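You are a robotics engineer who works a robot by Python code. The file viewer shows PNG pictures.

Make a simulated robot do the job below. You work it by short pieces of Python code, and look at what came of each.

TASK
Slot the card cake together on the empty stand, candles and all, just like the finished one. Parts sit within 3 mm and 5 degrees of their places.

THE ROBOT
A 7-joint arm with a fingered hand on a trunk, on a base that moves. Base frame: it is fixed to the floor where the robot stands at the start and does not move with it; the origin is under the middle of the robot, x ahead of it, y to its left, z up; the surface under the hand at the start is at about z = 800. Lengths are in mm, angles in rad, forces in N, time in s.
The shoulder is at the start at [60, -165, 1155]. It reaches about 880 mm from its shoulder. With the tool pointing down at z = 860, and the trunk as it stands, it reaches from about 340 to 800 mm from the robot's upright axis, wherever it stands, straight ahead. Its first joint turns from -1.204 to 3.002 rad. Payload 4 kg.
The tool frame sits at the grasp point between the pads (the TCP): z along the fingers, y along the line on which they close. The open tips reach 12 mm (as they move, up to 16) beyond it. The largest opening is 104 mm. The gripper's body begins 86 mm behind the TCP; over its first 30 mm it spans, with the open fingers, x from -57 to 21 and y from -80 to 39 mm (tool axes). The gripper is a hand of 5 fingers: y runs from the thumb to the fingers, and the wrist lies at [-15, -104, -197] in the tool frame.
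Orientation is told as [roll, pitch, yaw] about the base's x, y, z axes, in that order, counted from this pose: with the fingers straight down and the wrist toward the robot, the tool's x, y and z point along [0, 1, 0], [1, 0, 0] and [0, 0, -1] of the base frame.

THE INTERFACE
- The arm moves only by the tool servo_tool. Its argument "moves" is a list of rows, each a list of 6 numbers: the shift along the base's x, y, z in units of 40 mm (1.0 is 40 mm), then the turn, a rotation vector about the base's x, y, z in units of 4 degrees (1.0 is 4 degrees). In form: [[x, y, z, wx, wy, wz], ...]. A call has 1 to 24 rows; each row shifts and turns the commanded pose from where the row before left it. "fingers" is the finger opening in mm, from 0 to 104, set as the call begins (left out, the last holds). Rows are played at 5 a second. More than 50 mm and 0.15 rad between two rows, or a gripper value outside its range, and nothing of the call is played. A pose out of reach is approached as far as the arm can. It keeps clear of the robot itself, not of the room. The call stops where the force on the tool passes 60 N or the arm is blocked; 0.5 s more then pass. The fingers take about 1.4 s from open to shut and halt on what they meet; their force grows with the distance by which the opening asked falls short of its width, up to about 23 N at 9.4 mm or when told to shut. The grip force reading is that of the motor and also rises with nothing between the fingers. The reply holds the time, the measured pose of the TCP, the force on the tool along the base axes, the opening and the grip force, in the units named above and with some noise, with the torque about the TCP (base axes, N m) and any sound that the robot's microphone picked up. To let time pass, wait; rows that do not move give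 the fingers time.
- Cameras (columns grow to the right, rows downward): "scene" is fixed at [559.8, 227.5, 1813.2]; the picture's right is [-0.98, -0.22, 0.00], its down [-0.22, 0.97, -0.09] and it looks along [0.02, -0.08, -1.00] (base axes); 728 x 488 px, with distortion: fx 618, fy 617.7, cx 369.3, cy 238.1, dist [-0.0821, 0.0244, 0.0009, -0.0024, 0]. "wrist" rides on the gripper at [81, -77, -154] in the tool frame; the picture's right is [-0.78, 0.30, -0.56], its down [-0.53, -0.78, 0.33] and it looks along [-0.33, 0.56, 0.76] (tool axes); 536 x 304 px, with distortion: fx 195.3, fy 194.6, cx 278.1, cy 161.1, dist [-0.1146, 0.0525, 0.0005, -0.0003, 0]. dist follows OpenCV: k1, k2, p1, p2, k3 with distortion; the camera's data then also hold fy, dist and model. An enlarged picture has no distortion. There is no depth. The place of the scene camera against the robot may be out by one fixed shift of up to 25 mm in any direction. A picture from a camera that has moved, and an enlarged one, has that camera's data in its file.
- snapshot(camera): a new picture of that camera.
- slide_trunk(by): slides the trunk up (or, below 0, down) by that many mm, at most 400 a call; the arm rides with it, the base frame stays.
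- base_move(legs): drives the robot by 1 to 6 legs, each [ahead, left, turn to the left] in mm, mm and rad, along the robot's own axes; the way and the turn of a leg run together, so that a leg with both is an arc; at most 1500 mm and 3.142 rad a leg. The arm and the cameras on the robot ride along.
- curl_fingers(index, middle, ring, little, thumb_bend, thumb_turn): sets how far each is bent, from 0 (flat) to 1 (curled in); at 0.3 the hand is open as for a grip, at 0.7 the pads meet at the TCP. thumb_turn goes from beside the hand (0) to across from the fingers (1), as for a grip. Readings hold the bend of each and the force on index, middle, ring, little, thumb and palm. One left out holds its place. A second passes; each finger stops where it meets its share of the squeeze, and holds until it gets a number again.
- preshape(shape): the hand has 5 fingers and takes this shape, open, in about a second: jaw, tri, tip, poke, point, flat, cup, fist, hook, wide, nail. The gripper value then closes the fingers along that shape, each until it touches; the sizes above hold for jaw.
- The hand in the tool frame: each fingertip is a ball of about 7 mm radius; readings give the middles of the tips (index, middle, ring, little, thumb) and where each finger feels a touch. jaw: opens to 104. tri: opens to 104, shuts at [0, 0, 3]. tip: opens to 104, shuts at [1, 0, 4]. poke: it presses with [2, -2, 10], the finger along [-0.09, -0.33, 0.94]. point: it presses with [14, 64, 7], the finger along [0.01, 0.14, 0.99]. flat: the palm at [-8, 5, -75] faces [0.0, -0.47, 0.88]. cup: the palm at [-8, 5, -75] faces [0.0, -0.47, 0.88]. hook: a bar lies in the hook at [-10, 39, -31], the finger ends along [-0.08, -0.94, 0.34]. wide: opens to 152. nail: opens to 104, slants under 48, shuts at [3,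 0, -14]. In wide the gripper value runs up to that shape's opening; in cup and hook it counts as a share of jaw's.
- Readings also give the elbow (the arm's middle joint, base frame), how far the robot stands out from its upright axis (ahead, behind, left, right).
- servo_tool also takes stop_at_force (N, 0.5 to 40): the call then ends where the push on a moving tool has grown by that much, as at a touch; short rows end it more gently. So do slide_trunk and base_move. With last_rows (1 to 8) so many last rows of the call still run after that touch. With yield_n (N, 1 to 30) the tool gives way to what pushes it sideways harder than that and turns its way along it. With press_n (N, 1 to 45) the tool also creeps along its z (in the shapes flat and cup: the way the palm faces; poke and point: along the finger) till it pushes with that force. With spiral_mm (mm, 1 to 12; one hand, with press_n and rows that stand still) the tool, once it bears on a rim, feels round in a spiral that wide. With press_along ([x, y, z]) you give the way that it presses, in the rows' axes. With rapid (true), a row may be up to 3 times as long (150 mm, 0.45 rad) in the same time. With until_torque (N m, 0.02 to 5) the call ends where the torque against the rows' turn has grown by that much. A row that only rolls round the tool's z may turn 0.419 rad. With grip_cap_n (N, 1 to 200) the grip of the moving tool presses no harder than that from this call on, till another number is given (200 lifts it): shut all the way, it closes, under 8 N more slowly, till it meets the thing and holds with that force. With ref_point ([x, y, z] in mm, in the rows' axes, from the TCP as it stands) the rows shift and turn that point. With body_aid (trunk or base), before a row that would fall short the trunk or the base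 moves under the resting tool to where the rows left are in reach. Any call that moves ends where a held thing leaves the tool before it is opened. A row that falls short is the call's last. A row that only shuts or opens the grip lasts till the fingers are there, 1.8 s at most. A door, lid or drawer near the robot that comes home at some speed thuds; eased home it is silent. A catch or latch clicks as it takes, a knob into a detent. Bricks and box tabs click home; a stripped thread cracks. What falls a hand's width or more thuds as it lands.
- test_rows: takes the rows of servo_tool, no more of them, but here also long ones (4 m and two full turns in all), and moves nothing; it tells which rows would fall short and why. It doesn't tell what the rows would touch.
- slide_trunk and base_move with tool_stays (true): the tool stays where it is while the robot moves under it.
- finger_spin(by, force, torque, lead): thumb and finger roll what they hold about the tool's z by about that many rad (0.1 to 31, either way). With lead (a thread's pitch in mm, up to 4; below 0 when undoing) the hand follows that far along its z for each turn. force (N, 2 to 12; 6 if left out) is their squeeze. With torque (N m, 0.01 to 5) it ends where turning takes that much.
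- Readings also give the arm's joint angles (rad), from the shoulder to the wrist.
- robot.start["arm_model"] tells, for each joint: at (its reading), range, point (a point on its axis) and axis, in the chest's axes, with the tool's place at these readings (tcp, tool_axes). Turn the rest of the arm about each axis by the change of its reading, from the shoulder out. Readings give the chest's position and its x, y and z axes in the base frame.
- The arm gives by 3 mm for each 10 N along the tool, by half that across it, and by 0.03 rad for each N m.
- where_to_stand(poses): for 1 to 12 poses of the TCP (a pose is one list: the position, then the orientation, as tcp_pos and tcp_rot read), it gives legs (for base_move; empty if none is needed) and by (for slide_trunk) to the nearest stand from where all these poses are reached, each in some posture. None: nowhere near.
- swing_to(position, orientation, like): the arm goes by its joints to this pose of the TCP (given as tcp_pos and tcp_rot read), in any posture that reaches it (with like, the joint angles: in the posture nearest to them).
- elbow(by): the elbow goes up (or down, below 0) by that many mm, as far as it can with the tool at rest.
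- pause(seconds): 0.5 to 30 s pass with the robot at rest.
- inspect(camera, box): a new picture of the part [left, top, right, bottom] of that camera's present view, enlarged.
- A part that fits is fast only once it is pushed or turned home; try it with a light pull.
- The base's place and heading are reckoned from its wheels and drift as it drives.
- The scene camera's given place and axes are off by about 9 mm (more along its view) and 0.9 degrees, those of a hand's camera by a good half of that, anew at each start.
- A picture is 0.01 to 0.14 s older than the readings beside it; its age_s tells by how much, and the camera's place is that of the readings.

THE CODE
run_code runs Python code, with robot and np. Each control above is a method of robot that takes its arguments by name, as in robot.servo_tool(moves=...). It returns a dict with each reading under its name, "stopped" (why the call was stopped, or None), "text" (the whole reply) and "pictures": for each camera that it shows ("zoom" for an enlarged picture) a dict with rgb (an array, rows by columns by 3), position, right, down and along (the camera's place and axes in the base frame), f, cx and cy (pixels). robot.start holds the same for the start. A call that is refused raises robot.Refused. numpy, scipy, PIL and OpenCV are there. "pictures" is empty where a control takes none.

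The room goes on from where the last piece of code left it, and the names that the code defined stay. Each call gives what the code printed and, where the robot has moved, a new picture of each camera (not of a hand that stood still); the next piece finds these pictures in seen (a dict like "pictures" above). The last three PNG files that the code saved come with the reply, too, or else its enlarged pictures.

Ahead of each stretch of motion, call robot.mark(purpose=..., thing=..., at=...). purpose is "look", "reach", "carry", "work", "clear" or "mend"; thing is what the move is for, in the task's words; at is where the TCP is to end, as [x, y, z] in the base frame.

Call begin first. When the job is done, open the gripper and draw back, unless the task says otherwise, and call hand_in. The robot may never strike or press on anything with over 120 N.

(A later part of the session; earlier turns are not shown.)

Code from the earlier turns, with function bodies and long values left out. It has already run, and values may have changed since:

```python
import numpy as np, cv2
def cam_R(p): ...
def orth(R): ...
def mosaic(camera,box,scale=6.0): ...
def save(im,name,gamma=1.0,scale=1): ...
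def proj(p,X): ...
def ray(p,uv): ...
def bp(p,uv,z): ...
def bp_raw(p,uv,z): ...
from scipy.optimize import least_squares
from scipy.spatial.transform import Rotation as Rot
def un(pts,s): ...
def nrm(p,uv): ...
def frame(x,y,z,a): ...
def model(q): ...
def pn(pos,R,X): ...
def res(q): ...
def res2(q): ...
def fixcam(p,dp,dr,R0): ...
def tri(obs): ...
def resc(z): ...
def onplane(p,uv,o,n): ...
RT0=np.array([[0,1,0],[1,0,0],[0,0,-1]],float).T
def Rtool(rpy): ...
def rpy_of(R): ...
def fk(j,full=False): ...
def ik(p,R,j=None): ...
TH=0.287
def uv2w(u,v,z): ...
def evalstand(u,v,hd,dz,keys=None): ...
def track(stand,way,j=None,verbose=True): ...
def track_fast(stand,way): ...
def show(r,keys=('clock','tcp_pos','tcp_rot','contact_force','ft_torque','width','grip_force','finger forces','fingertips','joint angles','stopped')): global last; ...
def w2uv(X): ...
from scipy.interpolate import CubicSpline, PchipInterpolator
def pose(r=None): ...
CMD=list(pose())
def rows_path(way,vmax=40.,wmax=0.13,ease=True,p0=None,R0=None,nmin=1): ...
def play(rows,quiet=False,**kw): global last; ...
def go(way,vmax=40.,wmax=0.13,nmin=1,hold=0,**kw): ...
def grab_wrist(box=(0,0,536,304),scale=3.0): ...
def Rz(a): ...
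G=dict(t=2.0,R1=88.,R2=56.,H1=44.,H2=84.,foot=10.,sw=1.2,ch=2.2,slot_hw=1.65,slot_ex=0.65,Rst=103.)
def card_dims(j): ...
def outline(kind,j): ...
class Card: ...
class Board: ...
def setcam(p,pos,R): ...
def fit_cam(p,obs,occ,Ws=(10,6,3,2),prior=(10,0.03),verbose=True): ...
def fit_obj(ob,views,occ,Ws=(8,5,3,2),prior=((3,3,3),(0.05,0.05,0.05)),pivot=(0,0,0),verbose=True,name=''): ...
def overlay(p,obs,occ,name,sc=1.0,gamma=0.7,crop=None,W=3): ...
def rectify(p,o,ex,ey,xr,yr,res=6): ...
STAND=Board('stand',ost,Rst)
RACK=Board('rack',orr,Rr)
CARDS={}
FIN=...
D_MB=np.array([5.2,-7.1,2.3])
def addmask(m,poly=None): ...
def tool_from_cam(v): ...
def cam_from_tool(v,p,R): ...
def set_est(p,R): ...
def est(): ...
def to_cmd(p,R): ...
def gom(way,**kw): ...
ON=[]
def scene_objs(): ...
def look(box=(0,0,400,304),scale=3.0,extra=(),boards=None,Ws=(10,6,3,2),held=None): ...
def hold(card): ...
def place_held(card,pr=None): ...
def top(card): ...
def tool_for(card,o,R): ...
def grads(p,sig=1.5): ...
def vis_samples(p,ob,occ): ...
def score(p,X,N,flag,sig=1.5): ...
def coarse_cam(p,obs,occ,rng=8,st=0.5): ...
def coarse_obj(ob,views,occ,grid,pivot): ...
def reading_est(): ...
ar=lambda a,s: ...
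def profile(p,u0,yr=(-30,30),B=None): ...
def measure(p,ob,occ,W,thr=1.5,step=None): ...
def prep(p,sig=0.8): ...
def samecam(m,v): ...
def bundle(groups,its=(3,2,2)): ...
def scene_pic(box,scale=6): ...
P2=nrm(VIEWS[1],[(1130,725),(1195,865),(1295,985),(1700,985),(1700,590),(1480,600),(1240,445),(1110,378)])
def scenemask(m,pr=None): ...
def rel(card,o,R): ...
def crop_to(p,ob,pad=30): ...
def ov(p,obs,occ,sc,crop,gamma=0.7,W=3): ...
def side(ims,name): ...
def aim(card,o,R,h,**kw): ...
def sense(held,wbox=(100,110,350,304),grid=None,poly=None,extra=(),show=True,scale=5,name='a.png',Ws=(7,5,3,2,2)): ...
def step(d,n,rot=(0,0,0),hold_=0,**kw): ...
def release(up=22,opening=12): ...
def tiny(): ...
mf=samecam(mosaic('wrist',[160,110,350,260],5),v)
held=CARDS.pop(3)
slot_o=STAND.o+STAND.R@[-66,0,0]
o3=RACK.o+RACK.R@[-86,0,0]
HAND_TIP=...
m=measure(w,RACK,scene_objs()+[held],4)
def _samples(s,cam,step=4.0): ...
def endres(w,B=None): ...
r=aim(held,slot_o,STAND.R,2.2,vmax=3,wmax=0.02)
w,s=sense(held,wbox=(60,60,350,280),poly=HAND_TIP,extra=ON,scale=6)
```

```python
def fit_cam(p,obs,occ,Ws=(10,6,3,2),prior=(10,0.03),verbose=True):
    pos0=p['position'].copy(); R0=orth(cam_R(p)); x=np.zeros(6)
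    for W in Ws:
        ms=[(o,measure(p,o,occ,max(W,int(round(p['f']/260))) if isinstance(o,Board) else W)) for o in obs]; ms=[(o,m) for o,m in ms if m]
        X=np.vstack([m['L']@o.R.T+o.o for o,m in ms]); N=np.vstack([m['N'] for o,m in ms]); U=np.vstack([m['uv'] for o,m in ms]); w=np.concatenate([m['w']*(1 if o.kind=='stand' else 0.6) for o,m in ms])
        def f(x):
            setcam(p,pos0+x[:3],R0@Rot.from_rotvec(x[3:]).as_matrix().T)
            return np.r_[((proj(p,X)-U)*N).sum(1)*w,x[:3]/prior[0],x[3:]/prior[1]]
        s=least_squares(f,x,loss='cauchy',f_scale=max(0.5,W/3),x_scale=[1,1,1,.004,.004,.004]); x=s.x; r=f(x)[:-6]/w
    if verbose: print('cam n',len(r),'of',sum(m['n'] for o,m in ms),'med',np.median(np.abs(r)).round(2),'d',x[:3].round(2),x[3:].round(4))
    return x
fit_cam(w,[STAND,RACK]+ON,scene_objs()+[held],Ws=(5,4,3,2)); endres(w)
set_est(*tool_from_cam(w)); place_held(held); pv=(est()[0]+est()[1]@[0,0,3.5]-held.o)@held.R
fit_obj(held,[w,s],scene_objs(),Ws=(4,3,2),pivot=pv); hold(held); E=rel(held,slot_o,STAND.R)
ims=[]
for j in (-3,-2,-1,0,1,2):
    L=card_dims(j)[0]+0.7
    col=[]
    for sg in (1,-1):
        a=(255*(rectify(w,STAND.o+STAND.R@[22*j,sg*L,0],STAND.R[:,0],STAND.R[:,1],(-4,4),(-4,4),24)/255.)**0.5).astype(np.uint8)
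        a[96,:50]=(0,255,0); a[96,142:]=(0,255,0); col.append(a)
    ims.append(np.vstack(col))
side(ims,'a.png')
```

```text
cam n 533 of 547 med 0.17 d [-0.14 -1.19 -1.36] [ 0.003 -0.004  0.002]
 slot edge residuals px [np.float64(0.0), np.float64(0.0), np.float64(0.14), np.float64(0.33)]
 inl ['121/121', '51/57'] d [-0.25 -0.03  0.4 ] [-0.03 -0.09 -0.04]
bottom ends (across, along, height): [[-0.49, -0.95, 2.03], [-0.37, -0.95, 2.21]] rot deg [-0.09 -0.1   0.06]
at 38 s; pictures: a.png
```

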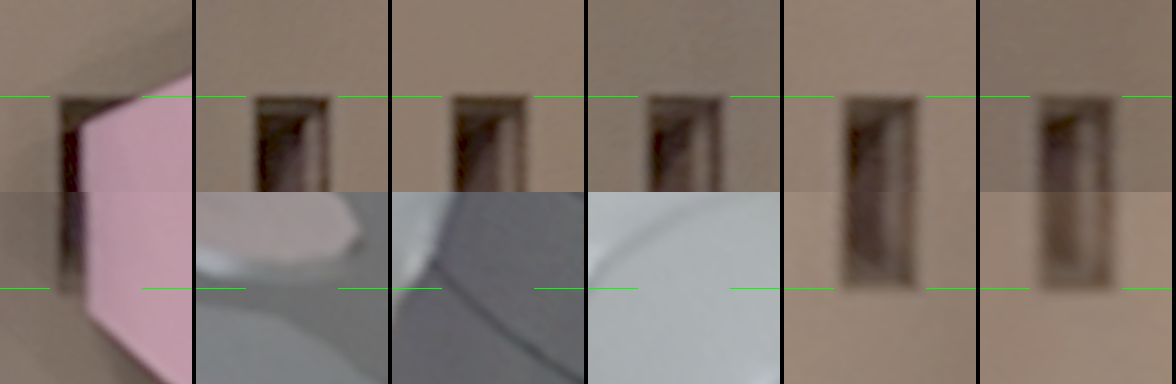

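```python
def rowsS(ds): return [np.r_[STAND.R@np.array(d[:3],float)/40,STAND.R@np.array((list(d[3:])+[0,0,0])[:3],float)/4].tolist() for d in ds]
r=play(rowsS([(0.43,1.0,-0.5),(0,0,-0.7)]+[(0,0,-1.1)]*5),stop_at_force=2.5)
if r['stopped']: set_est(*reading_est())
held.zmin=823.
w,s=sense(held,wbox=(60,60,350,280),poly=HAND_TIP,extra=ON,scale=6); endres(w)
E=rel(held,slot_o,STAND.R)
```

```text
t39.4 tcp [435.5, 187.0, 869.4] [0.208, -0.097, 0.131] lag [-0.4  1.4  1.7] [-0.004 -0.002 -0.007] F [-0.2, -0.4, 0.2] T [0.0, 0.01, -0.04] w 0.0 ff [12.7, 0.0, 0.0, 0.0, 12.7, 0.0] stop None
    ['touch: [[2.2, 0.6, 4.1], -, -, -, [1.7, -0.8, 2.8]]', "joints allow a turn about the tool's z of: [5.061, -1.222]"]
cam n 507 of 547 med 0.18 d [ 1.18  0.41 -1.6 ] [ 0.    -0.    -0.001]
 tool off plan [-0.52 -0.31  1.43] [ 0.   -0.02 -0.06]  vs reading [ 5.9 -7.2  1.8]
 card inl ['61/61', '46/53'] d [ 0.03 -0.16  0.11] [ 0.98 -0.26 -0.04]
 in hand: tcp in card [ -0.02 -51.73  41.15] rot [-10.34   6.38  10.12] tips [[2.3, 4.1, 3.1], [-8.6, -1.4, -59.3], [1.0, -7.0, 3.6]]
 slot edge residuals px [np.float64(-0.0), np.float64(0.02), np.float64(0.09), np.float64(0.31)]
bottom ends (across, along, height): [[-0.14, 0.4, -1.24], [-0.2, 0.41, -3.07]] rot deg [ 0.9  -0.39 -0.03]
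at 39 s; pictures: scene, wrist, a.png
```

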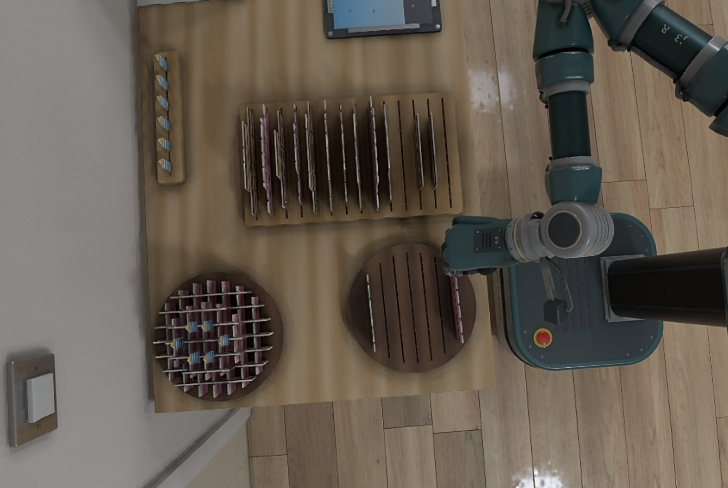

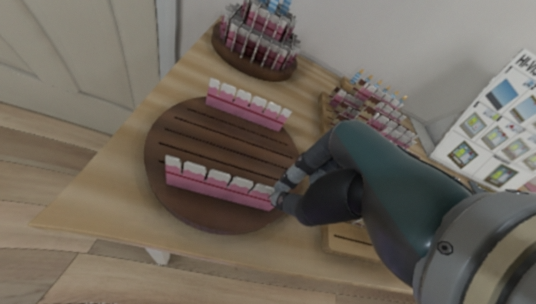

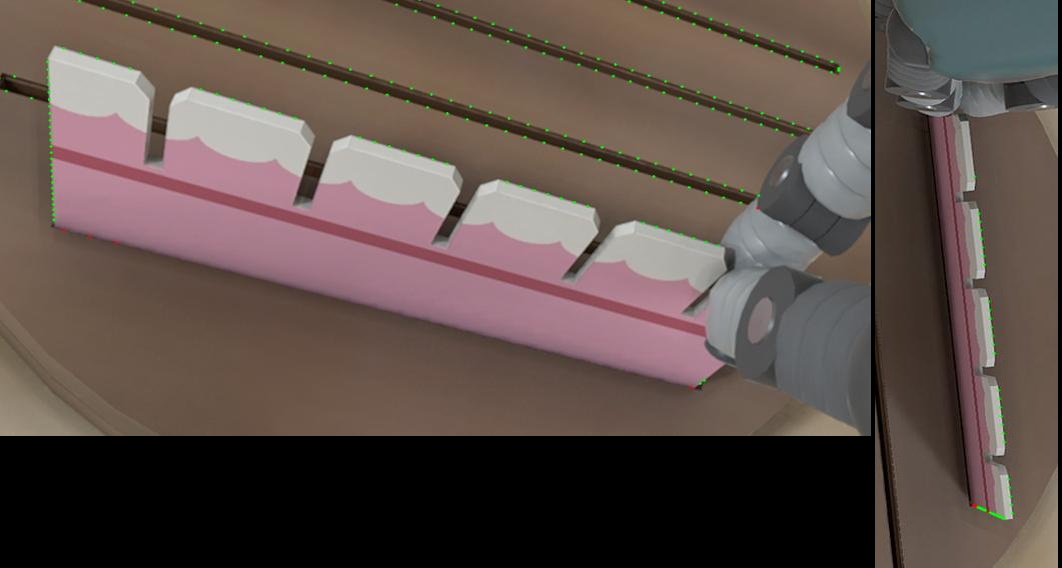

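```python
Rt_=STAND.R@Rot.from_rotvec([np.radians(-0.3),0,0]).as_matrix()
r=gom([tool_for(held,slot_o+STAND.R@[0,-0.4,7],Rt_),tool_for(held,slot_o+STAND.R@[0,-0.2,3.5],STAND.R)],vmax=1.3,wmax=0.012,stop_at_force=3)
if r['stopped']: set_est(*reading_est())
w,s=sense(held,wbox=(60,60,350,280),poly=HAND_TIP,extra=ON,scale=6); endres(w)
E=rel(held,slot_o,STAND.R)
```

```text
t41.2 tcp [435.1, 187.3, 865.4] [0.193, -0.099, 0.134] lag [-1.3  1.3  1.2] [-0.001 -0.007 -0.007] F [1.4, -3.4, 1.0] T [0.0, 0.03, 0.0] w 0.0 ff [12.8, 0.0, 0.0, 0.0, 12.9, 0.0] stop None
    ['touch: [[1.5, 1.1, 4.4], -, -, -, [2.0, -1.0, 3.3]]', "joints allow a turn about the tool's z of: [5.061, -1.222]"]
cam n 502 of 548 med 0.19 d [-0.79 -2.29  0.1 ] [ 0.002 -0.003  0.011]
 tool off plan [ 0.86 -1.6   0.34] [ 0.04 -0.19  0.63]  vs reading [ 8.1 -8.4  2.6]
 card inl ['42/62', '29/53'] d [-1.31 -0.47  1.23] [ 1.85  5.92 -0.86]
 in hand: tcp in card [  1.06 -51.18  40.  ] rot [-9.07 12.35  8.62] tips [[2.3, 4.1, 3.1], [-8.6, -1.4, -59.3], [1.0, -7.0, 3.6]]
 slot edge residuals px [np.float64(0.02), np.float64(-0.02), np.float64(0.31), np.float64(0.29)]
bottom ends (across, along, height): [[-4.6, -0.79, -1.11], [-5.25, -0.72, -4.86]] rot deg [ 1.86  5.74 -0.23]
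at 41 s; pictures: scene, wrist, a.png
```

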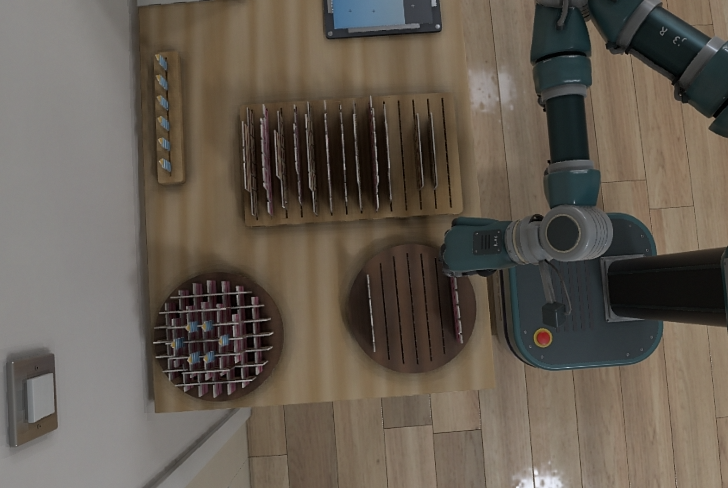

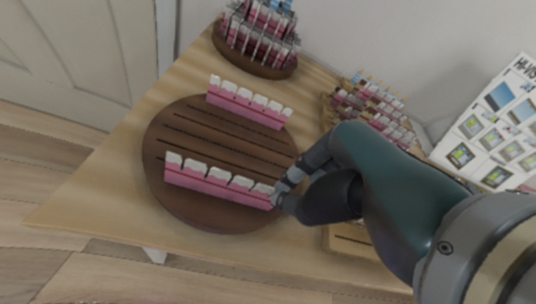

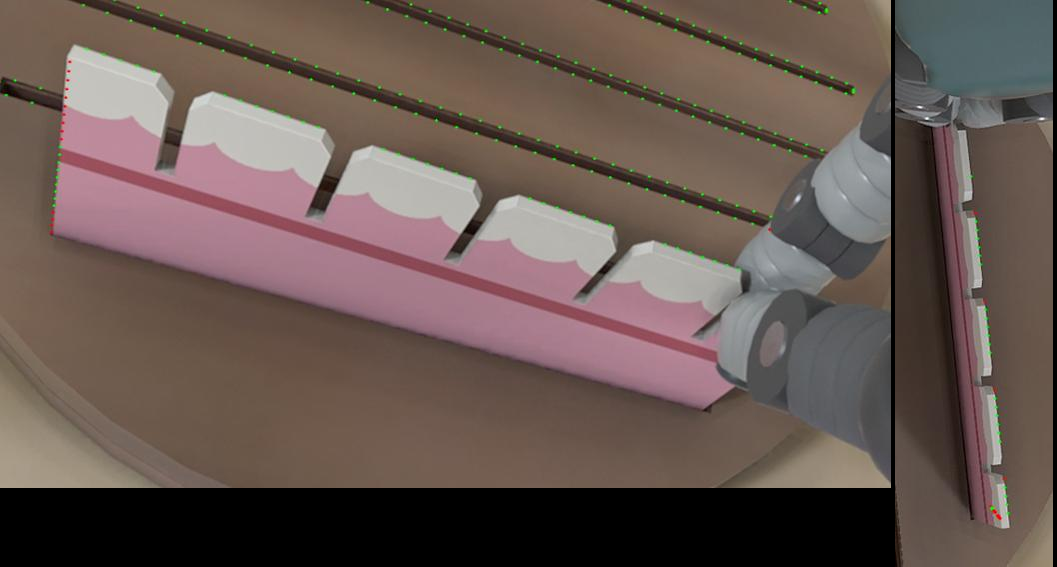

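```python
STAND0=(STAND.o.copy(),STAND.R.copy())
def stand_pose(verbose=True,occ_extra=(),pic=None):
    s=pic or scenemask(scene_pic([335,230,490,385]))
    o0,R0=STAND.o.copy(),STAND.R.copy(); occ=scene_objs()+list(occ_extra)
    d=coarse_obj(STAND,[s],occ,[ar(3,0.2),ar(3,0.3),[0],[0],[0],ar(1.5,0.15)],(0,0,0))
    fit_obj(STAND,[s],occ,Ws=(5,4,4),prior=((3,3,0.001),(1e-5,1e-5,0.05)),name='stand coarse %s'%d[0].round(1))
    dR=STAND.R@R0.T
    for c_ in ON: c_.o=STAND.o+dR@(c_.o-o0); c_.R=dR@c_.R
    print('stand moved since start',((STAND.o-STAND0[0])@STAND0[1]).round(2),np.degrees(Rot.from_matrix(STAND0[1].T@STAND.R).as_rotvec()).round(2))
    return s
so=stand_pose(occ_extra=[held])
slot_o=STAND.o+STAND.R@[-66,0,0]
coarse_cam(w,[STAND,RACK]+ON,scene_objs()+[held],rng=3,st=0.3)
fit_cam(w,[STAND,RACK]+ON,scene_objs()+[held],Ws=(5,4,3,2)); endres(w); set_est(*tool_from_cam(w))
held.o=slot_o+[0,0,7]; held.R=STAND.R.copy()
print(coarse_obj(held,[w,so],scene_objs(),[[0],ar(1.5,0.5),ar(3,0.5),ar(5,0.25),ar(2,0.5),[0]],(0,0,-8)))
fit_obj(held,[w,so],scene_objs(),Ws=(4,3,2),pivot=(0,0,-8),prior=((0.2,2,3),(0.05,0.05,0.002))); hold(held); E=rel(held,slot_o,STAND.R)
side([ov(w,[held,STAND],scene_objs()+[held],1.0,crop_to(w,held,50)),ov(so,[held,STAND],scene_objs()+[held],0.9,(100,50,900,900))],'a.png')
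```

```text
stand coarse [ 0.4  0.6  0.   0.   0.  -0.5] inl ['233/309'] d [-0.58  0.44 -0.  ] [ 0.   -0.   -0.03]
stand moved since start [-0.18  1.04 -0.  ] [ 0.   -0.   -0.48]
cam n 502 of 523 med 0.19 d [-0.94  2.06 -0.51] [-0.002 -0.003 -0.01 ]
 slot edge residuals px [np.float64(0.01), np.float64(0.0), np.float64(0.12), np.float64(0.11)]
(array([0. , 0.5, 0. , 2.5, 0.5, 0. ]), np.float64(103.63906602750767))
 inl ['61/61', '46/54'] d [ 0.05 -0.01 -0.77] [0.16 0.19 0.13]
bottom ends (across, along, height): [[-0.1, 0.55, -1.06], [0.14, 0.68, -6.47]] rot deg [2.66 0.68 0.13]
at 41 s; pictures: a.png
```

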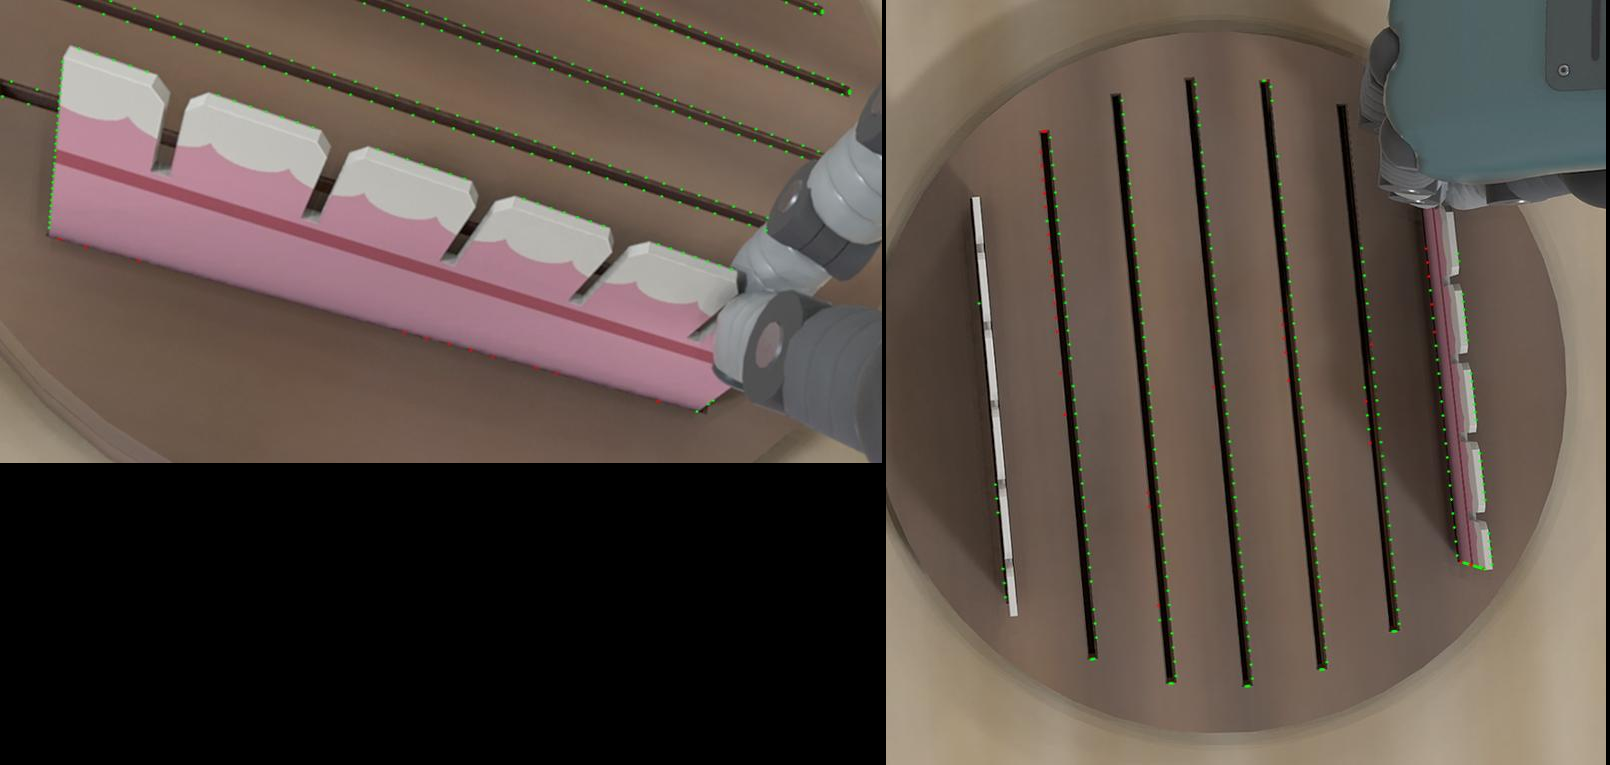

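```python
robot.mark(purpose='mend',thing='second short pink card',at=(est()[0]-D_MB).tolist())
r=play(rowsS([(0,-0.8,0.2),(0,-0.8,0.2),(0,0,0),(0,0,0),(0,0,0)]))
w,s=sense(held,wbox=(60,60,350,280),poly=HAND_TIP,extra=ON,scale=6); endres(w)
E=rel(held,slot_o,STAND.R)
```

```text
t42.3 tcp [435.3, 186.7, 865.5] [0.195, -0.099, 0.134] lag [-1.6  2.2  0.9] [ 0.001 -0.007 -0.006] F [-0.7, -1.1, 0.9] T [0.01, 0.0, -0.02] w 0.0 ff [12.8, 0.0, 0.0, 0.1, 12.9, 0.0] stop None
    ['mean force: [0.28, -0.28, 0.32]', 'touch: [[2.3, 0.9, 3.9], -, -, -, [3.2, -1.1, 4.1]]', "joints allow a turn about the tool's z of: [5.061, -1.222]"]
cam n 528 of 551 med 0.19 d [ 1.03 -0.35 -0.9 ] [0.001 0.    0.001]
 tool off plan [ 0.02  0.7  -0.98] [0.05 0.01 0.06]  vs reading [ 6.9 -7.   1.7]
 card inl ['62/62', '37/53'] d [ 0.01  0.66 -0.24] [ 0.06 -0.09 -0.29]
 in hand: tcp in card [  0.04 -52.16  41.27] rot [-7.66  7.44  9.19] tips [[2.3, 4.1, 3.1], [-8.6, -1.4, -59.3], [1.8, -6.4, 2.6]]
 slot edge residuals px [np.float64(0.03), np.float64(0.02), np.float64(0.05), np.float64(0.03)]
bottom ends (across, along, height): [[0.43, 0.4, -1.66], [0.2, 0.54, -7.27]] rot deg [ 2.76  0.61 -0.1 ]
at 42 s; pictures: scene, wrist, a.png
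```

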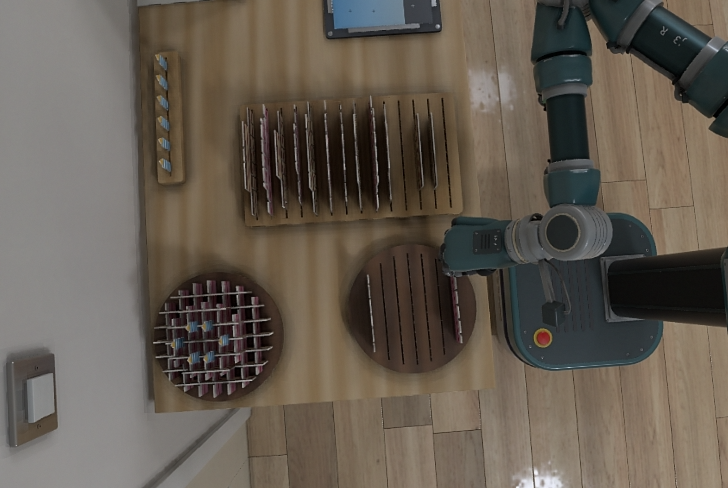

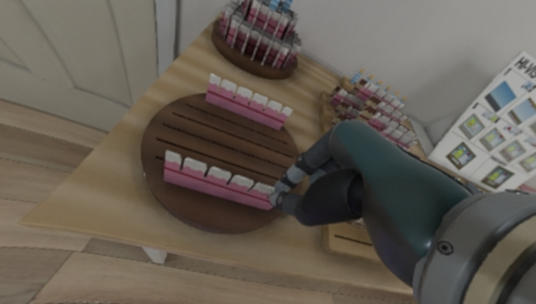

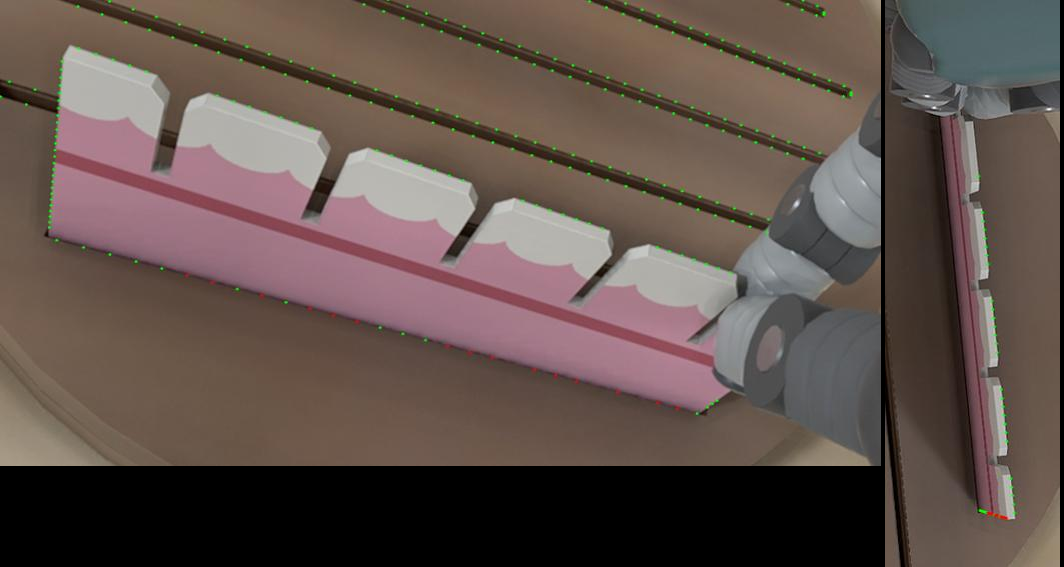

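```python
L=card_dims(3)[0]
def pose_about_corner(card,o,R,tilt,along,h,end=-1):
    Rt=R@Rot.from_rotvec([np.radians(tilt),0,0]).as_matrix(); Lc=card_dims(card.j)[0]*end
    corner=o+R@[0,Lc+along,h]
    return tool_for(card,corner-Rt@[0,Lc,-G['foot']],Rt)
r=gom([pose_about_corner(held,slot_o,STAND.R,2.5,-0.3,-7.0),pose_about_corner(held,slot_o,STAND.R,-0.2,-0.5,-7.0)],vmax=1.0,wmax=0.012,stop_at_force=3,hold=2)
if r['stopped']: set_est(*reading_est())
w,s=sense(held,wbox=(60,60,350,280),poly=HAND_TIP,extra=ON,scale=6); endres(w)
E=rel(held,slot_o,STAND.R)
```

```text
t44.1 tcp [434.2, 188.4, 866.0] [0.148, -0.113, 0.147] lag [-1.5  2.6  1.4] [ 0.002 -0.001 -0.   ] F [-0.1, -0.9, 0.1] T [-0.02, 0.04, 0.01] w 0.0 ff [12.8, 0.1, 0.0, 0.1, 12.9, 0.0] stop None
    ['mean force: [-0.52, 0.48, -0.12]', 'touch: [[1.8, 1.0, 3.7], -, -, -, [2.8, -0.5, 4.2]]', "joints allow a turn about the tool's z of: [4.887, -1.222]"]
cam n 515 of 554 med 0.17 d [ 0.29 -2.23  0.55] [0.004 0.001 0.005]
 tool off plan [ 0.16 -0.65  0.2 ] [ 0.26 -0.01  0.31]  vs reading [ 7.1 -8.   1.5]
 card inl ['57/59', '48/51'] d [-0.04  0.22 -0.04] [ 0.29  0.12 -0.56]
 in hand: tcp in card [  0.08 -52.37  41.31] rot [-7.42  7.55  8.6 ] tips [[2.3, 4.1, 3.1], [-8.6, -1.4, -59.3], [1.8, -6.4, 2.6]]
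 slot edge residuals px [np.float64(0.02), np.float64(-0.01), np.float64(0.12), np.float64(0.05)]
bottom ends (across, along, height): [[0.5, -0.45, -6.19], [-0.01, -0.45, -6.9]] rot deg [ 0.35  0.12 -0.25]
at 44 s; pictures: scene, wrist, a.png
```

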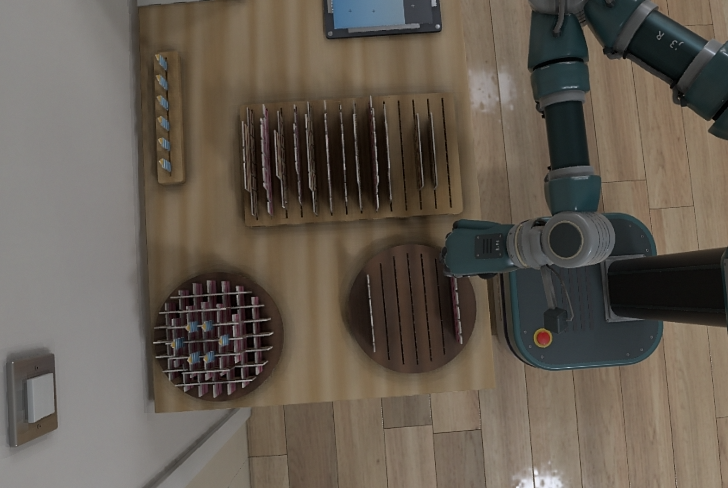

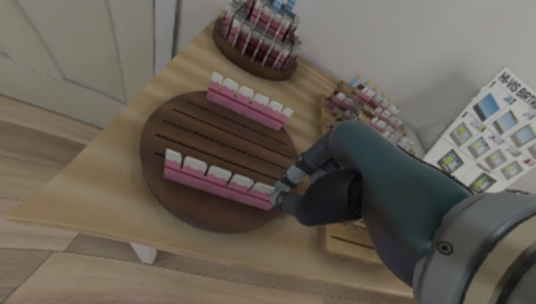

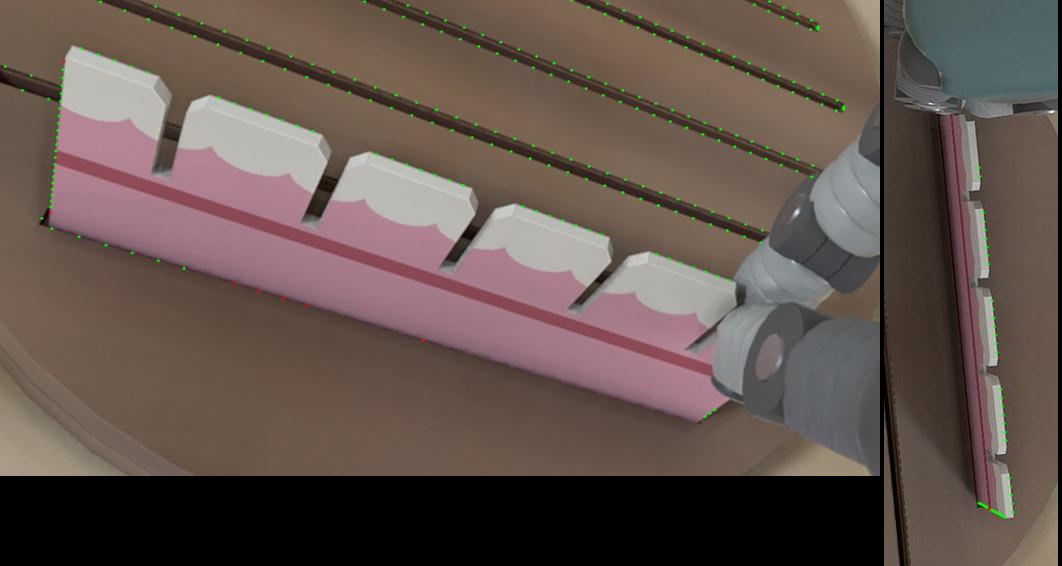

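```python
robot.mark(purpose='carry',thing='second short pink card',at=(est()[0]-[0,0,3.4]-D_MB).tolist())
r=play(rowsS([(-0.1,0.1,-1.1)]*3),stop_at_force=3)
p,R=est()
robot.mark(purpose='clear',thing='second short pink card',at=(p+[0,0,25]-D_MB).tolist())
r=play([[0]*6]*2+rows_path([to_cmd(p+[0,0,25],R)],vmax=12),fingers=10)
held.o=slot_o.copy(); held.R=STAND.R.copy(); ON.append(held)
RH=Rot.from_rotvec(np.radians([0,-4.5,-1.5])).as_matrix()   # hand tilt that leaves a pinched card upright
def grasp_pose(i,v0=-4.4,depth=5.5,du=0.8):
    c=CARDS[i]; cen=c.o+c.R@[0,v0,top(c)-depth]; loc=(cen-RACK.o)@RACK.R
    Rg=RACK.R@RH@RT0
    tipc=RACK.o+RACK.R@[(i-6.5)*24+du,loc[1],loc[2]]
    return tipc-Rg@[0,0,3.4],Rg
gp,Rg=grasp_pose(10)
robot.mark(purpose='reach',thing='tall pink card',at=(gp-D_MB).tolist())
p,R=est()
r=gom([(p+[25,-25,45],R),(gp+[-25,15,62],Rg)])
r=robot.preshape(shape='tri'); last=r
r=gom([(gp+[0,0,22],Rg)],vmax=8,fingers=10,hold=1); print(r['fingertips'])
set_est(*reading_est())
so=stand_pose()
for c_ in ON:
    fit_obj(c_,[so],scene_objs(),Ws=(4,3,2),prior=((0.2,0.5,2),(0.02,0.03,0.002)))
    print(((c_.o-STAND.o)@STAND.R).round(2),np.degrees(Rot.from_matrix(STAND.R.T@c_.R).as_rotvec()).round(2))
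v=look(box=(100,60,400,304),scale=4,boards=[RACK],extra=[CARDS[i] for i in (4,5,6)]+FIN)
sr=scenemask(scene_pic([235,90,350,235]))
for i in (9,10,11,12,13):
    fit_obj(CARDS[i],[v,sr],scene_objs(),Ws=(5,3,2),prior=((0.3,3,1),(0.003,0.05,0.003)),name=str(i))
    print('   ',((CARDS[i].o-RACK.o)@RACK.R-[(i-6.5)*24,0,0]).round(2),np.degrees(Rot.from_matrix(RACK.R.T@CARDS[i].R).as_rotvec()).round(2))
overlay(v,[RACK]+list(CARDS.values()),scene_objs(),'a.png',0.9)
```

```text
t45.2 tcp [433.9, 187.9, 863.2] [0.15, -0.113, 0.149] lag [-1.4  1.9  1.9] [ 0.004 -0.001  0.002] F [0.2, 0.5, 1.5] T [0.02, -0.01, 0.03] w 0.0 ff [13.7, 0.0, 0.0, 0.0, 13.7, 0.0] stop None
    ['touch: [[0.7, 0.0, 3.7], -, -, -, [1.8, -1.4, 4.6]]', "joints allow a turn about the tool's z of: [4.887, -1.396]"]
t47.6 tcp [433.8, 188.2, 886.8] [0.148, -0.118, 0.147] lag [-1.5  2.2  0.5] [ 0.003 -0.006 -0.   ] F [0.4, 0.1, 0.2] T [-0.02, 0.01, 0.01] w 9.1 ff [0.1, 0.0, 0.1, 0.0, 0.1, 0.0] stop None
    ["joints allow a turn about the tool's z of: [4.887, -1.222]"]
t50.6 tcp [688.5, 72.6, 964.4] [0.002, -0.077, 0.259] lag [-1.1  0.1  2.5] [ 0.001 -0.005 -0.001] F [-0.6, -0.5, -0.8] T [0.03, 0.0, 0.03] w 9.1 ff [0.0, 0.0, 0.1, 0.0, 0.0, 0.0] stop None
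    ["joints allow a turn about the tool's z of: [2.793, -0.349]"]
t53.9 tcp [713.1, 58.2, 923.1] [0.002, -0.077, 0.259] lag [-1.5  0.7  1.2] [ 0.001 -0.005 -0.001] F [0.1, -0.5, -0.7] T [0.0, 0.02, -0.04] w 11.8 ff [0.1, 0.0, 0.0, 0.0, 0.0, 0.0] stop None
    ["joints allow a turn about the tool's z of: [2.443, -0.349]"]
[[7.6, 11.6, 4.3], [-8.1, 11.8, 4.2], [-25.2, -7.2, -55.0], [-36.9, -7.6, -62.2], [0.5, -12.9, 1.4]]
stand coarse [ 0.6 -0.3  0.   0.   0.  -0.2] inl ['243/275'] d [-0.59  0.52 -0.  ] [ 0.   -0.    0.04]
stand moved since start [-0.17  1.27 -0.  ] [ 0.   -0.   -0.58]
 inl ['78/81'] d [-0.16 -0.97  0.09] [ 0.15 -0.04  0.04]
[65.84 -0.97  0.09] [ 0.15 -0.04  0.04]
 inl ['72/80'] d [-0.11 -0.39 -0.15] [ 0.14 -0.01 -0.11]
[-66.11  -0.39  -0.15] [ 0.14 -0.01 -0.11]
cam n 468 of 532 med 0.37 d [ 1.93 -0.26 -0.92] [-0.003 -0.    -0.   ]
9 inl ['184/195', '111/111'] d [ 0.37 -0.4  -1.3 ] [-0.04 -0.27 -0.04]
    [  0.15  -0.35 -12.16] [-0.04  1.62 -0.06]
10 inl ['63/63', '58/58'] d [ 0.   -0.42 -1.15] [ 0.2  -0.39  0.03]
    [-0.08 -5.58 -2.01] [ 0.19 -2.45  0.02]
11 inl ['108/115', '105/105'] d [ 0.48 -0.35 -1.11] [-0.03 -0.35  0.01]
    [  0.26  -0.32 -11.98] [-0.03  1.54 -0.  ]
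12 inl ['63/66', '66/66'] d [ 0.03 -0.37 -1.06] [-0.05  0.18  0.  ]
    [-0.05 -0.35 -1.92] [-0.05 -1.89 -0.02]
13 inl ['106/116', '210/221'] d [ 0.46 -0.42 -1.21] [-0.09 -0.31 -0.02]
    [  0.24  -0.4  -12.08] [-0.09  1.58 -0.04]
at 54 s; pictures: scene, wrist, a.png
```

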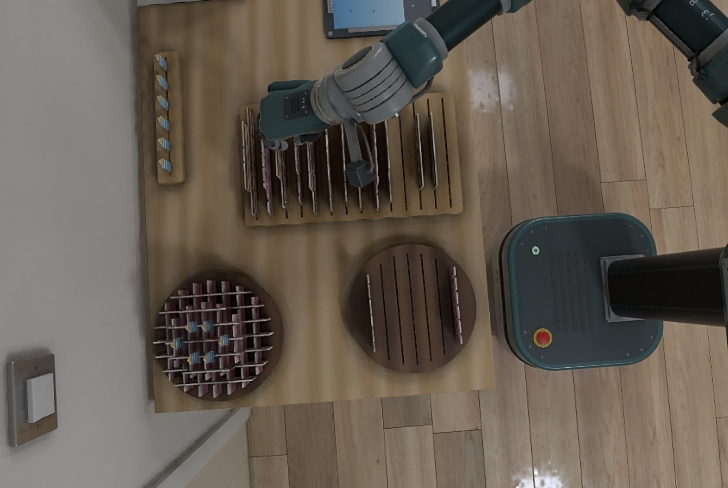

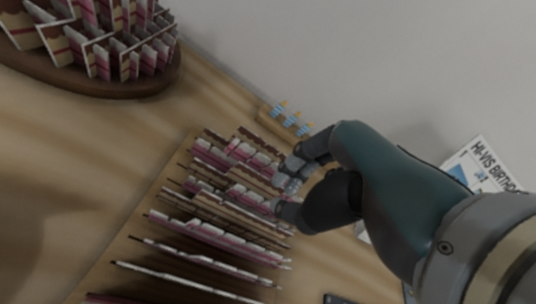

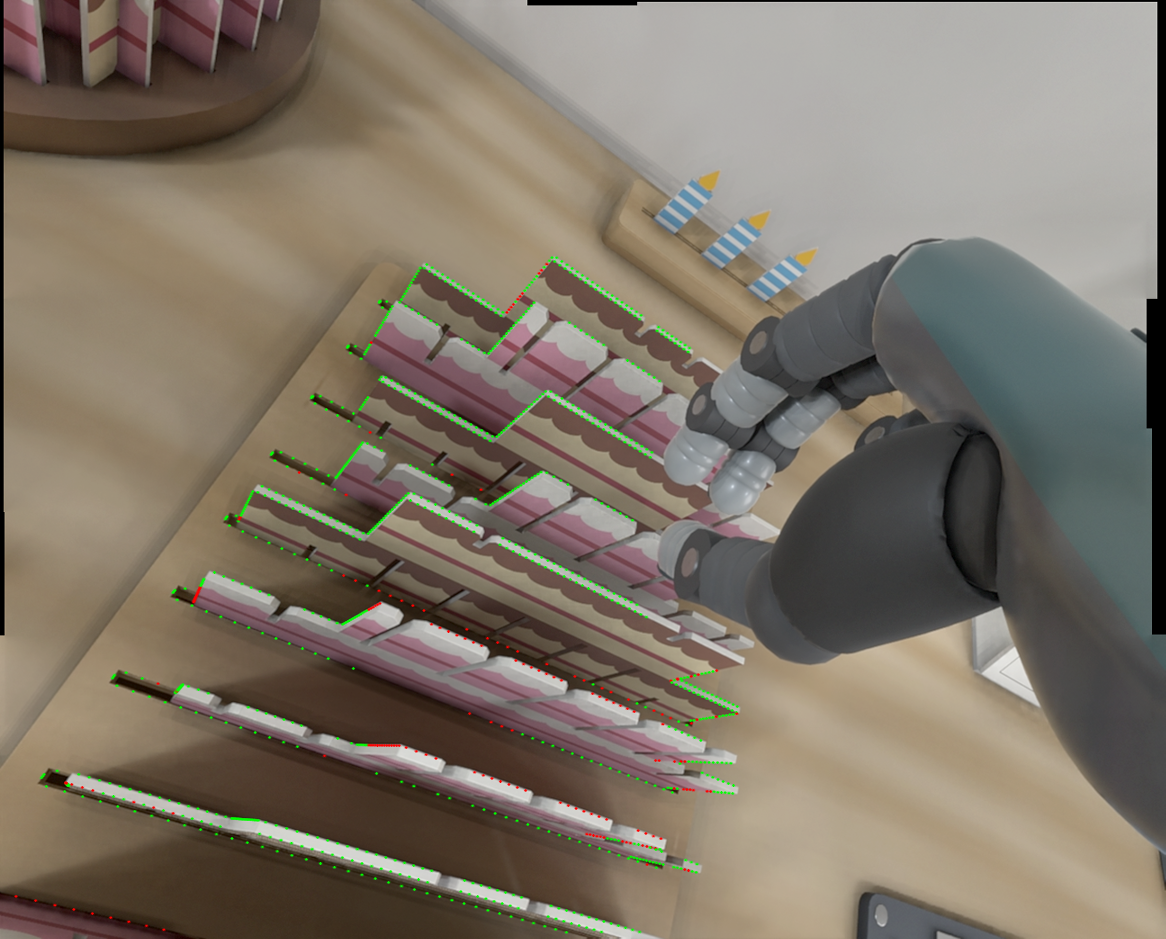

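```python
gp,Rg=grasp_pose(10,du=-0.8)
r=gom([(gp+[0,0,12],Rg),(gp,Rg)],vmax=4,stop_at_force=3)
assert not r['stopped']
v=look(box=(100,60,400,304),scale=4,boards=[RACK],extra=[CARDS[i] for i in (6,7,8,13)]+FIN,Ws=(6,4,3,2))
print('off target',((est()[0]-gp)@RACK.R).round(2))
gp,Rg=grasp_pose(10,du=0.0)
r=gom([(gp,Rg)],fingers=0,grip_cap_n=15,hold=3); print(r['fingertips'])
held=CARDS.pop(10); held.zmin=None
def assume_in_hand(card,i):
    """a pinched card stands upright in its slot"""
    loc=(card.o-RACK.o)@RACK.R; card.R=RACK.R.copy(); card.o=RACK.o+RACK.R@[(i-6.5)*24,loc[1],loc[2]]; hold(card)
assume_in_hand(held,10)
slot_o=STAND.o+STAND.R@[-44,0,0]
robot.mark(purpose='carry',thing='tall pink card',at=(tool_for(held,slot_o,STAND.R)[0]-D_MB).tolist())
p,R=est()
r=gom([(p+[0,0,24],R)],vmax=8); print(r['fingertips'])
w,s=sense(held,wbox=(150,80,350,304),grid=[ar(1,0.5),ar(1,1),ar(1,1),ar(3,0.5),ar(4,0.4),ar(3,0.5)],extra=[CARDS[i] for i in (6,7,8,9,13)])
rel(held,RACK.o+RACK.R@[84,0,0],RACK.R)
```

```text
t55.7 tcp [710.7, 60.2, 900.5] [0.002, -0.077, 0.259] lag [-2.7  2.1  1.7] [-0.001 -0.004 -0.003] F [1.7, 0.4, 0.2] T [0.0, 0.02, 0.01] w 12.2 ff [0.1, 0.1, 0.1, 0.1, 0.0, 0.0] stop None
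    ["joints allow a turn about the tool's z of: [2.443, -0.349]"]
cam n 691 of 761 med 0.39 d [-1.03  1.64  0.58] [-0.     0.001 -0.002]
off target [-0.91  1.66  0.47]
t57.1 tcp [714.4, 60.4, 898.4] [0.002, -0.077, 0.261] lag [-1.1  3.4  0.1] [-0.002 -0.002 -0.004] F [0.6, -0.5, -0.6] T [-0.04, 0.0, 0.02] w 1.3 ff [4.9, 6.6, 0.1, 0.0, 11.4, 0.1] stop None
    ['mean force: [0.27, -0.02, -0.03]', 'touch: [[7.5, -0.1, 2.5], [-8.8, -0.3, 3.4], -, -, [1.3, -2.0, 1.6]]', "joints allow a turn about the tool's z of: [2.443, -0.349]"]
[[7.5, 4.6, 3.3], [-8.2, 4.6, 3.4], [-25.2, -7.5, -58.6], [-35.8, -7.7, -66.7], [0.1, -7.4, 1.9]]
t58.3 tcp [714.0, 58.5, 922.8] [0.002, -0.077, 0.259] lag [-1.5  1.5  0.5] [-0.002 -0.002 -0.006] F [0.1, -1.1, 0.5] T [-0.01, -0.03, 0.0] w 0.9 ff [5.8, 6.3, 0.1, 0.1, 12.0, 0.0] stop None
    ['touch: [[9.2, -0.6, 3.1], [-7.5, 0.5, 3.3], -, -, [1.1, -2.0, 1.9]]', "joints allow a turn about the tool's z of: [2.443, -0.349]"]
[[9.1, 5.6, 2.8], [-8.2, 4.6, 3.4], [-25.0, -4.5, -65.3], [-36.8, -5.9, -70.1], [1.1, -6.6, 2.3]]
cam n 866 of 912 med 0.31 d [-0.07  0.89 -0.96] [-0.002 -0.    -0.002]
 tool off plan [ 0.2  -0.08 -0.85] [-0.09  0.02 -0.13]  vs reading [ 5.9 -7.3  1.9]
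 coarse [-1.   0.  -1.   1.   1.2 -2. ] inl ['82/93', '86/102'] d [-0.63  0.45  1.82] [-0.45 -0.29  0.13]
 in hand: tcp in card [ 1.28 -5.04 81.99] rot [ 0.46  5.42 -0.38] tips [[9.1, 5.6, 2.8], [-8.2, 4.6, 3.4], [1.1, -6.6, 2.3]]
bottom ends (across, along, height): [[0.0, -4.54, 12.6], [-5.32, -4.44, 11.44]] rot deg [ 0.45  0.93 -2.  ]
at 58 s; pictures: scene, wrist, a.png
```

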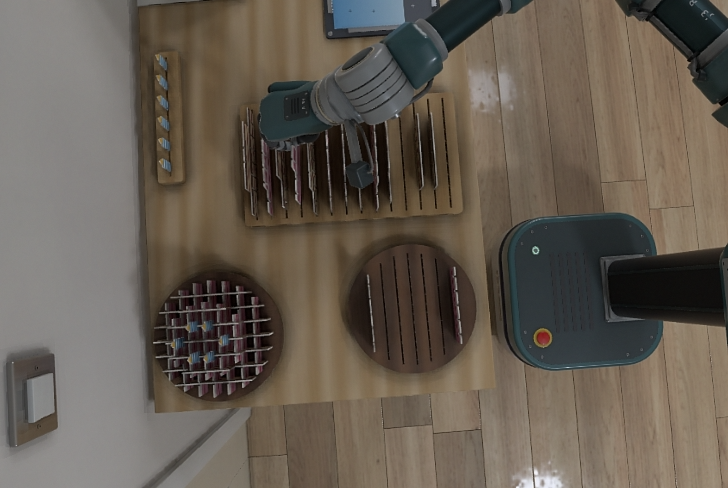

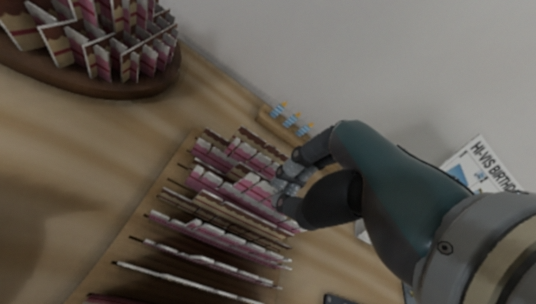

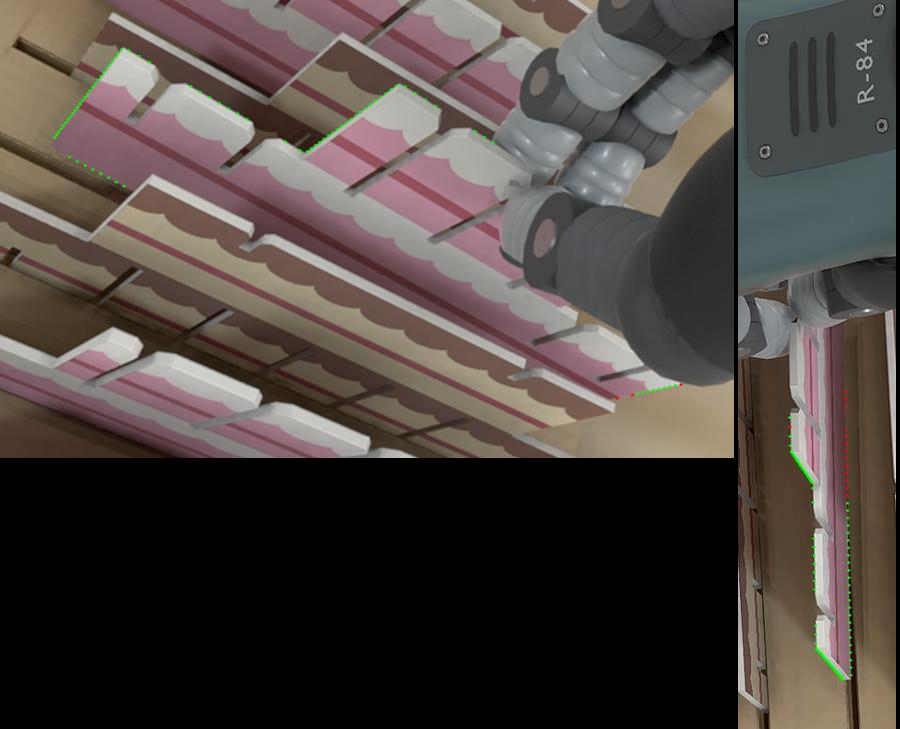

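```python
RTH=Rz(TH)
def rows_path(way,vmax=40.,wmax=0.13,ease=True,p0=None,R0=None,nmin=1):
    p0=CMD[0] if p0 is None else p0; R0=CMD[1] if R0 is None else R0
    X=np.array([np.r_[p0@RTH,0,0,0]]+[np.r_[np.asarray(p,float)@RTH,Rot.from_matrix(R@R0.T).as_rotvec()] for p,R in way])
    d=np.maximum(np.linalg.norm(np.diff(X[:,:3],axis=0),axis=1)/vmax,np.linalg.norm(np.diff(X[:,3:],axis=0),axis=1)/wmax)
    d=np.maximum(d,1e-6); s=np.r_[0,np.cumsum(d)]
    f=PchipInterpolator(s,X) if len(X)>2 else (lambda t:X[0]+(X[1]-X[0])*(np.asarray(t)/s[-1])[:,None])
    n=max(nmin,int(np.ceil(s[-1]+(1.0 if ease and s[-1]>1.5 else 0))))
    while True:
        w=np.ones(n)
        if ease and n>=3: w[0]=w[-1]=0.5
        t=np.r_[0,np.cumsum(w)]/w.sum()*s[-1]
        Y=f(t); Rs=Rot.from_rotvec(Y[:,3:])
        dp=np.diff(Y[:,:3],axis=0)@RTH.T; dr=(Rs[1:]*Rs[:-1].inv()).as_rotvec()
        if np.linalg.norm(dp,axis=1).max()<min(49,vmax*1.35) and np.linalg.norm(dr,axis=1).max()<0.147: break
        n+=1
    return np.c_[dp/40,dr/np.radians(4)].tolist()
def carry_pink(held,i,slot_o,hclear):
    o=RACK.o+RACK.R@[(i-6.5)*24,0,0]
    way=[tool_for(held,o+RACK.R@[0,25,65],RACK.R),tool_for(held,o+RACK.R@[0,75,104],RACK.R),
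         tool_for(held,slot_o+STAND.R@[18,-45,max(hclear+22,90)],STAND.R),tool_for(held,slot_o+STAND.R@[0,-8,hclear+5],STAND.R),tool_for(held,slot_o+[0,0,18],STAND.R)]
    r=gom(way,vmax=34); set_est(*reading_est()); return r
D_MB=np.array([6.5,-7.2,1.9])
r=carry_pink(held,10,slot_o,55)
WB=(90,90,350,304)
w,s=sense(held,wbox=WB,grid=[ar(0.6,0.3),ar(1,1),ar(1,0.5),ar(2,0.25),ar(1,0.25),ar(1,0.5)],extra=ON); endres(w)
E=rel(held,slot_o,STAND.R)
```

```text
t61.7 tcp [443.6, 243.1, 922.0] [-0.002, -0.092, 0.32] lag [-0.4  3.8  1.4] [ 0.001  0.    -0.003] F [0.1, -0.4, 0.3] T [0.01, 0.0, -0.01] w 0.7 ff [5.7, 6.2, 0.0, 0.0, 12.1, 0.0] stop None
    ['touch: [[9.0, -0.3, 2.5], [-7.9, 0.3, 3.0], -, -, [1.0, -2.0, 2.1]]', "joints allow a turn about the tool's z of: [4.887, -1.047]"]
cam n 566 of 615 med 0.3 d [-0.97  1.08 -0.41] [-0.003 -0.002 -0.003]
 tool off plan [-0.6  -0.66 -0.  ] [-0.18 -0.09 -0.16]  vs reading [ 6.1 -8.   1.9]
 coarse [-0.6  0.   0.5  0.2  0.2 -0.5] inl ['167/173', '92/106'] d [ 0.51  0.18 -0.22] [-0.42  0.07  0.13]
 in hand: tcp in card [ 1.36 -5.23 81.71] rot [ 0.27  5.75 -0.75] tips [[9.1, 5.6, 2.8], [-8.7, 4.3, 4.2], [1.1, -6.6, 2.3]]
 slot edge residuals px [np.float64(0.05), np.float64(0.1), np.float64(-0.13), np.float64(0.02)]
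bottom ends (across, along, height): [[1.42, 1.27, 9.2], [0.56, 1.27, 9.18]] rot deg [ 0.01  0.39 -0.32]
at 62 s; pictures: scene, wrist, a.png
```

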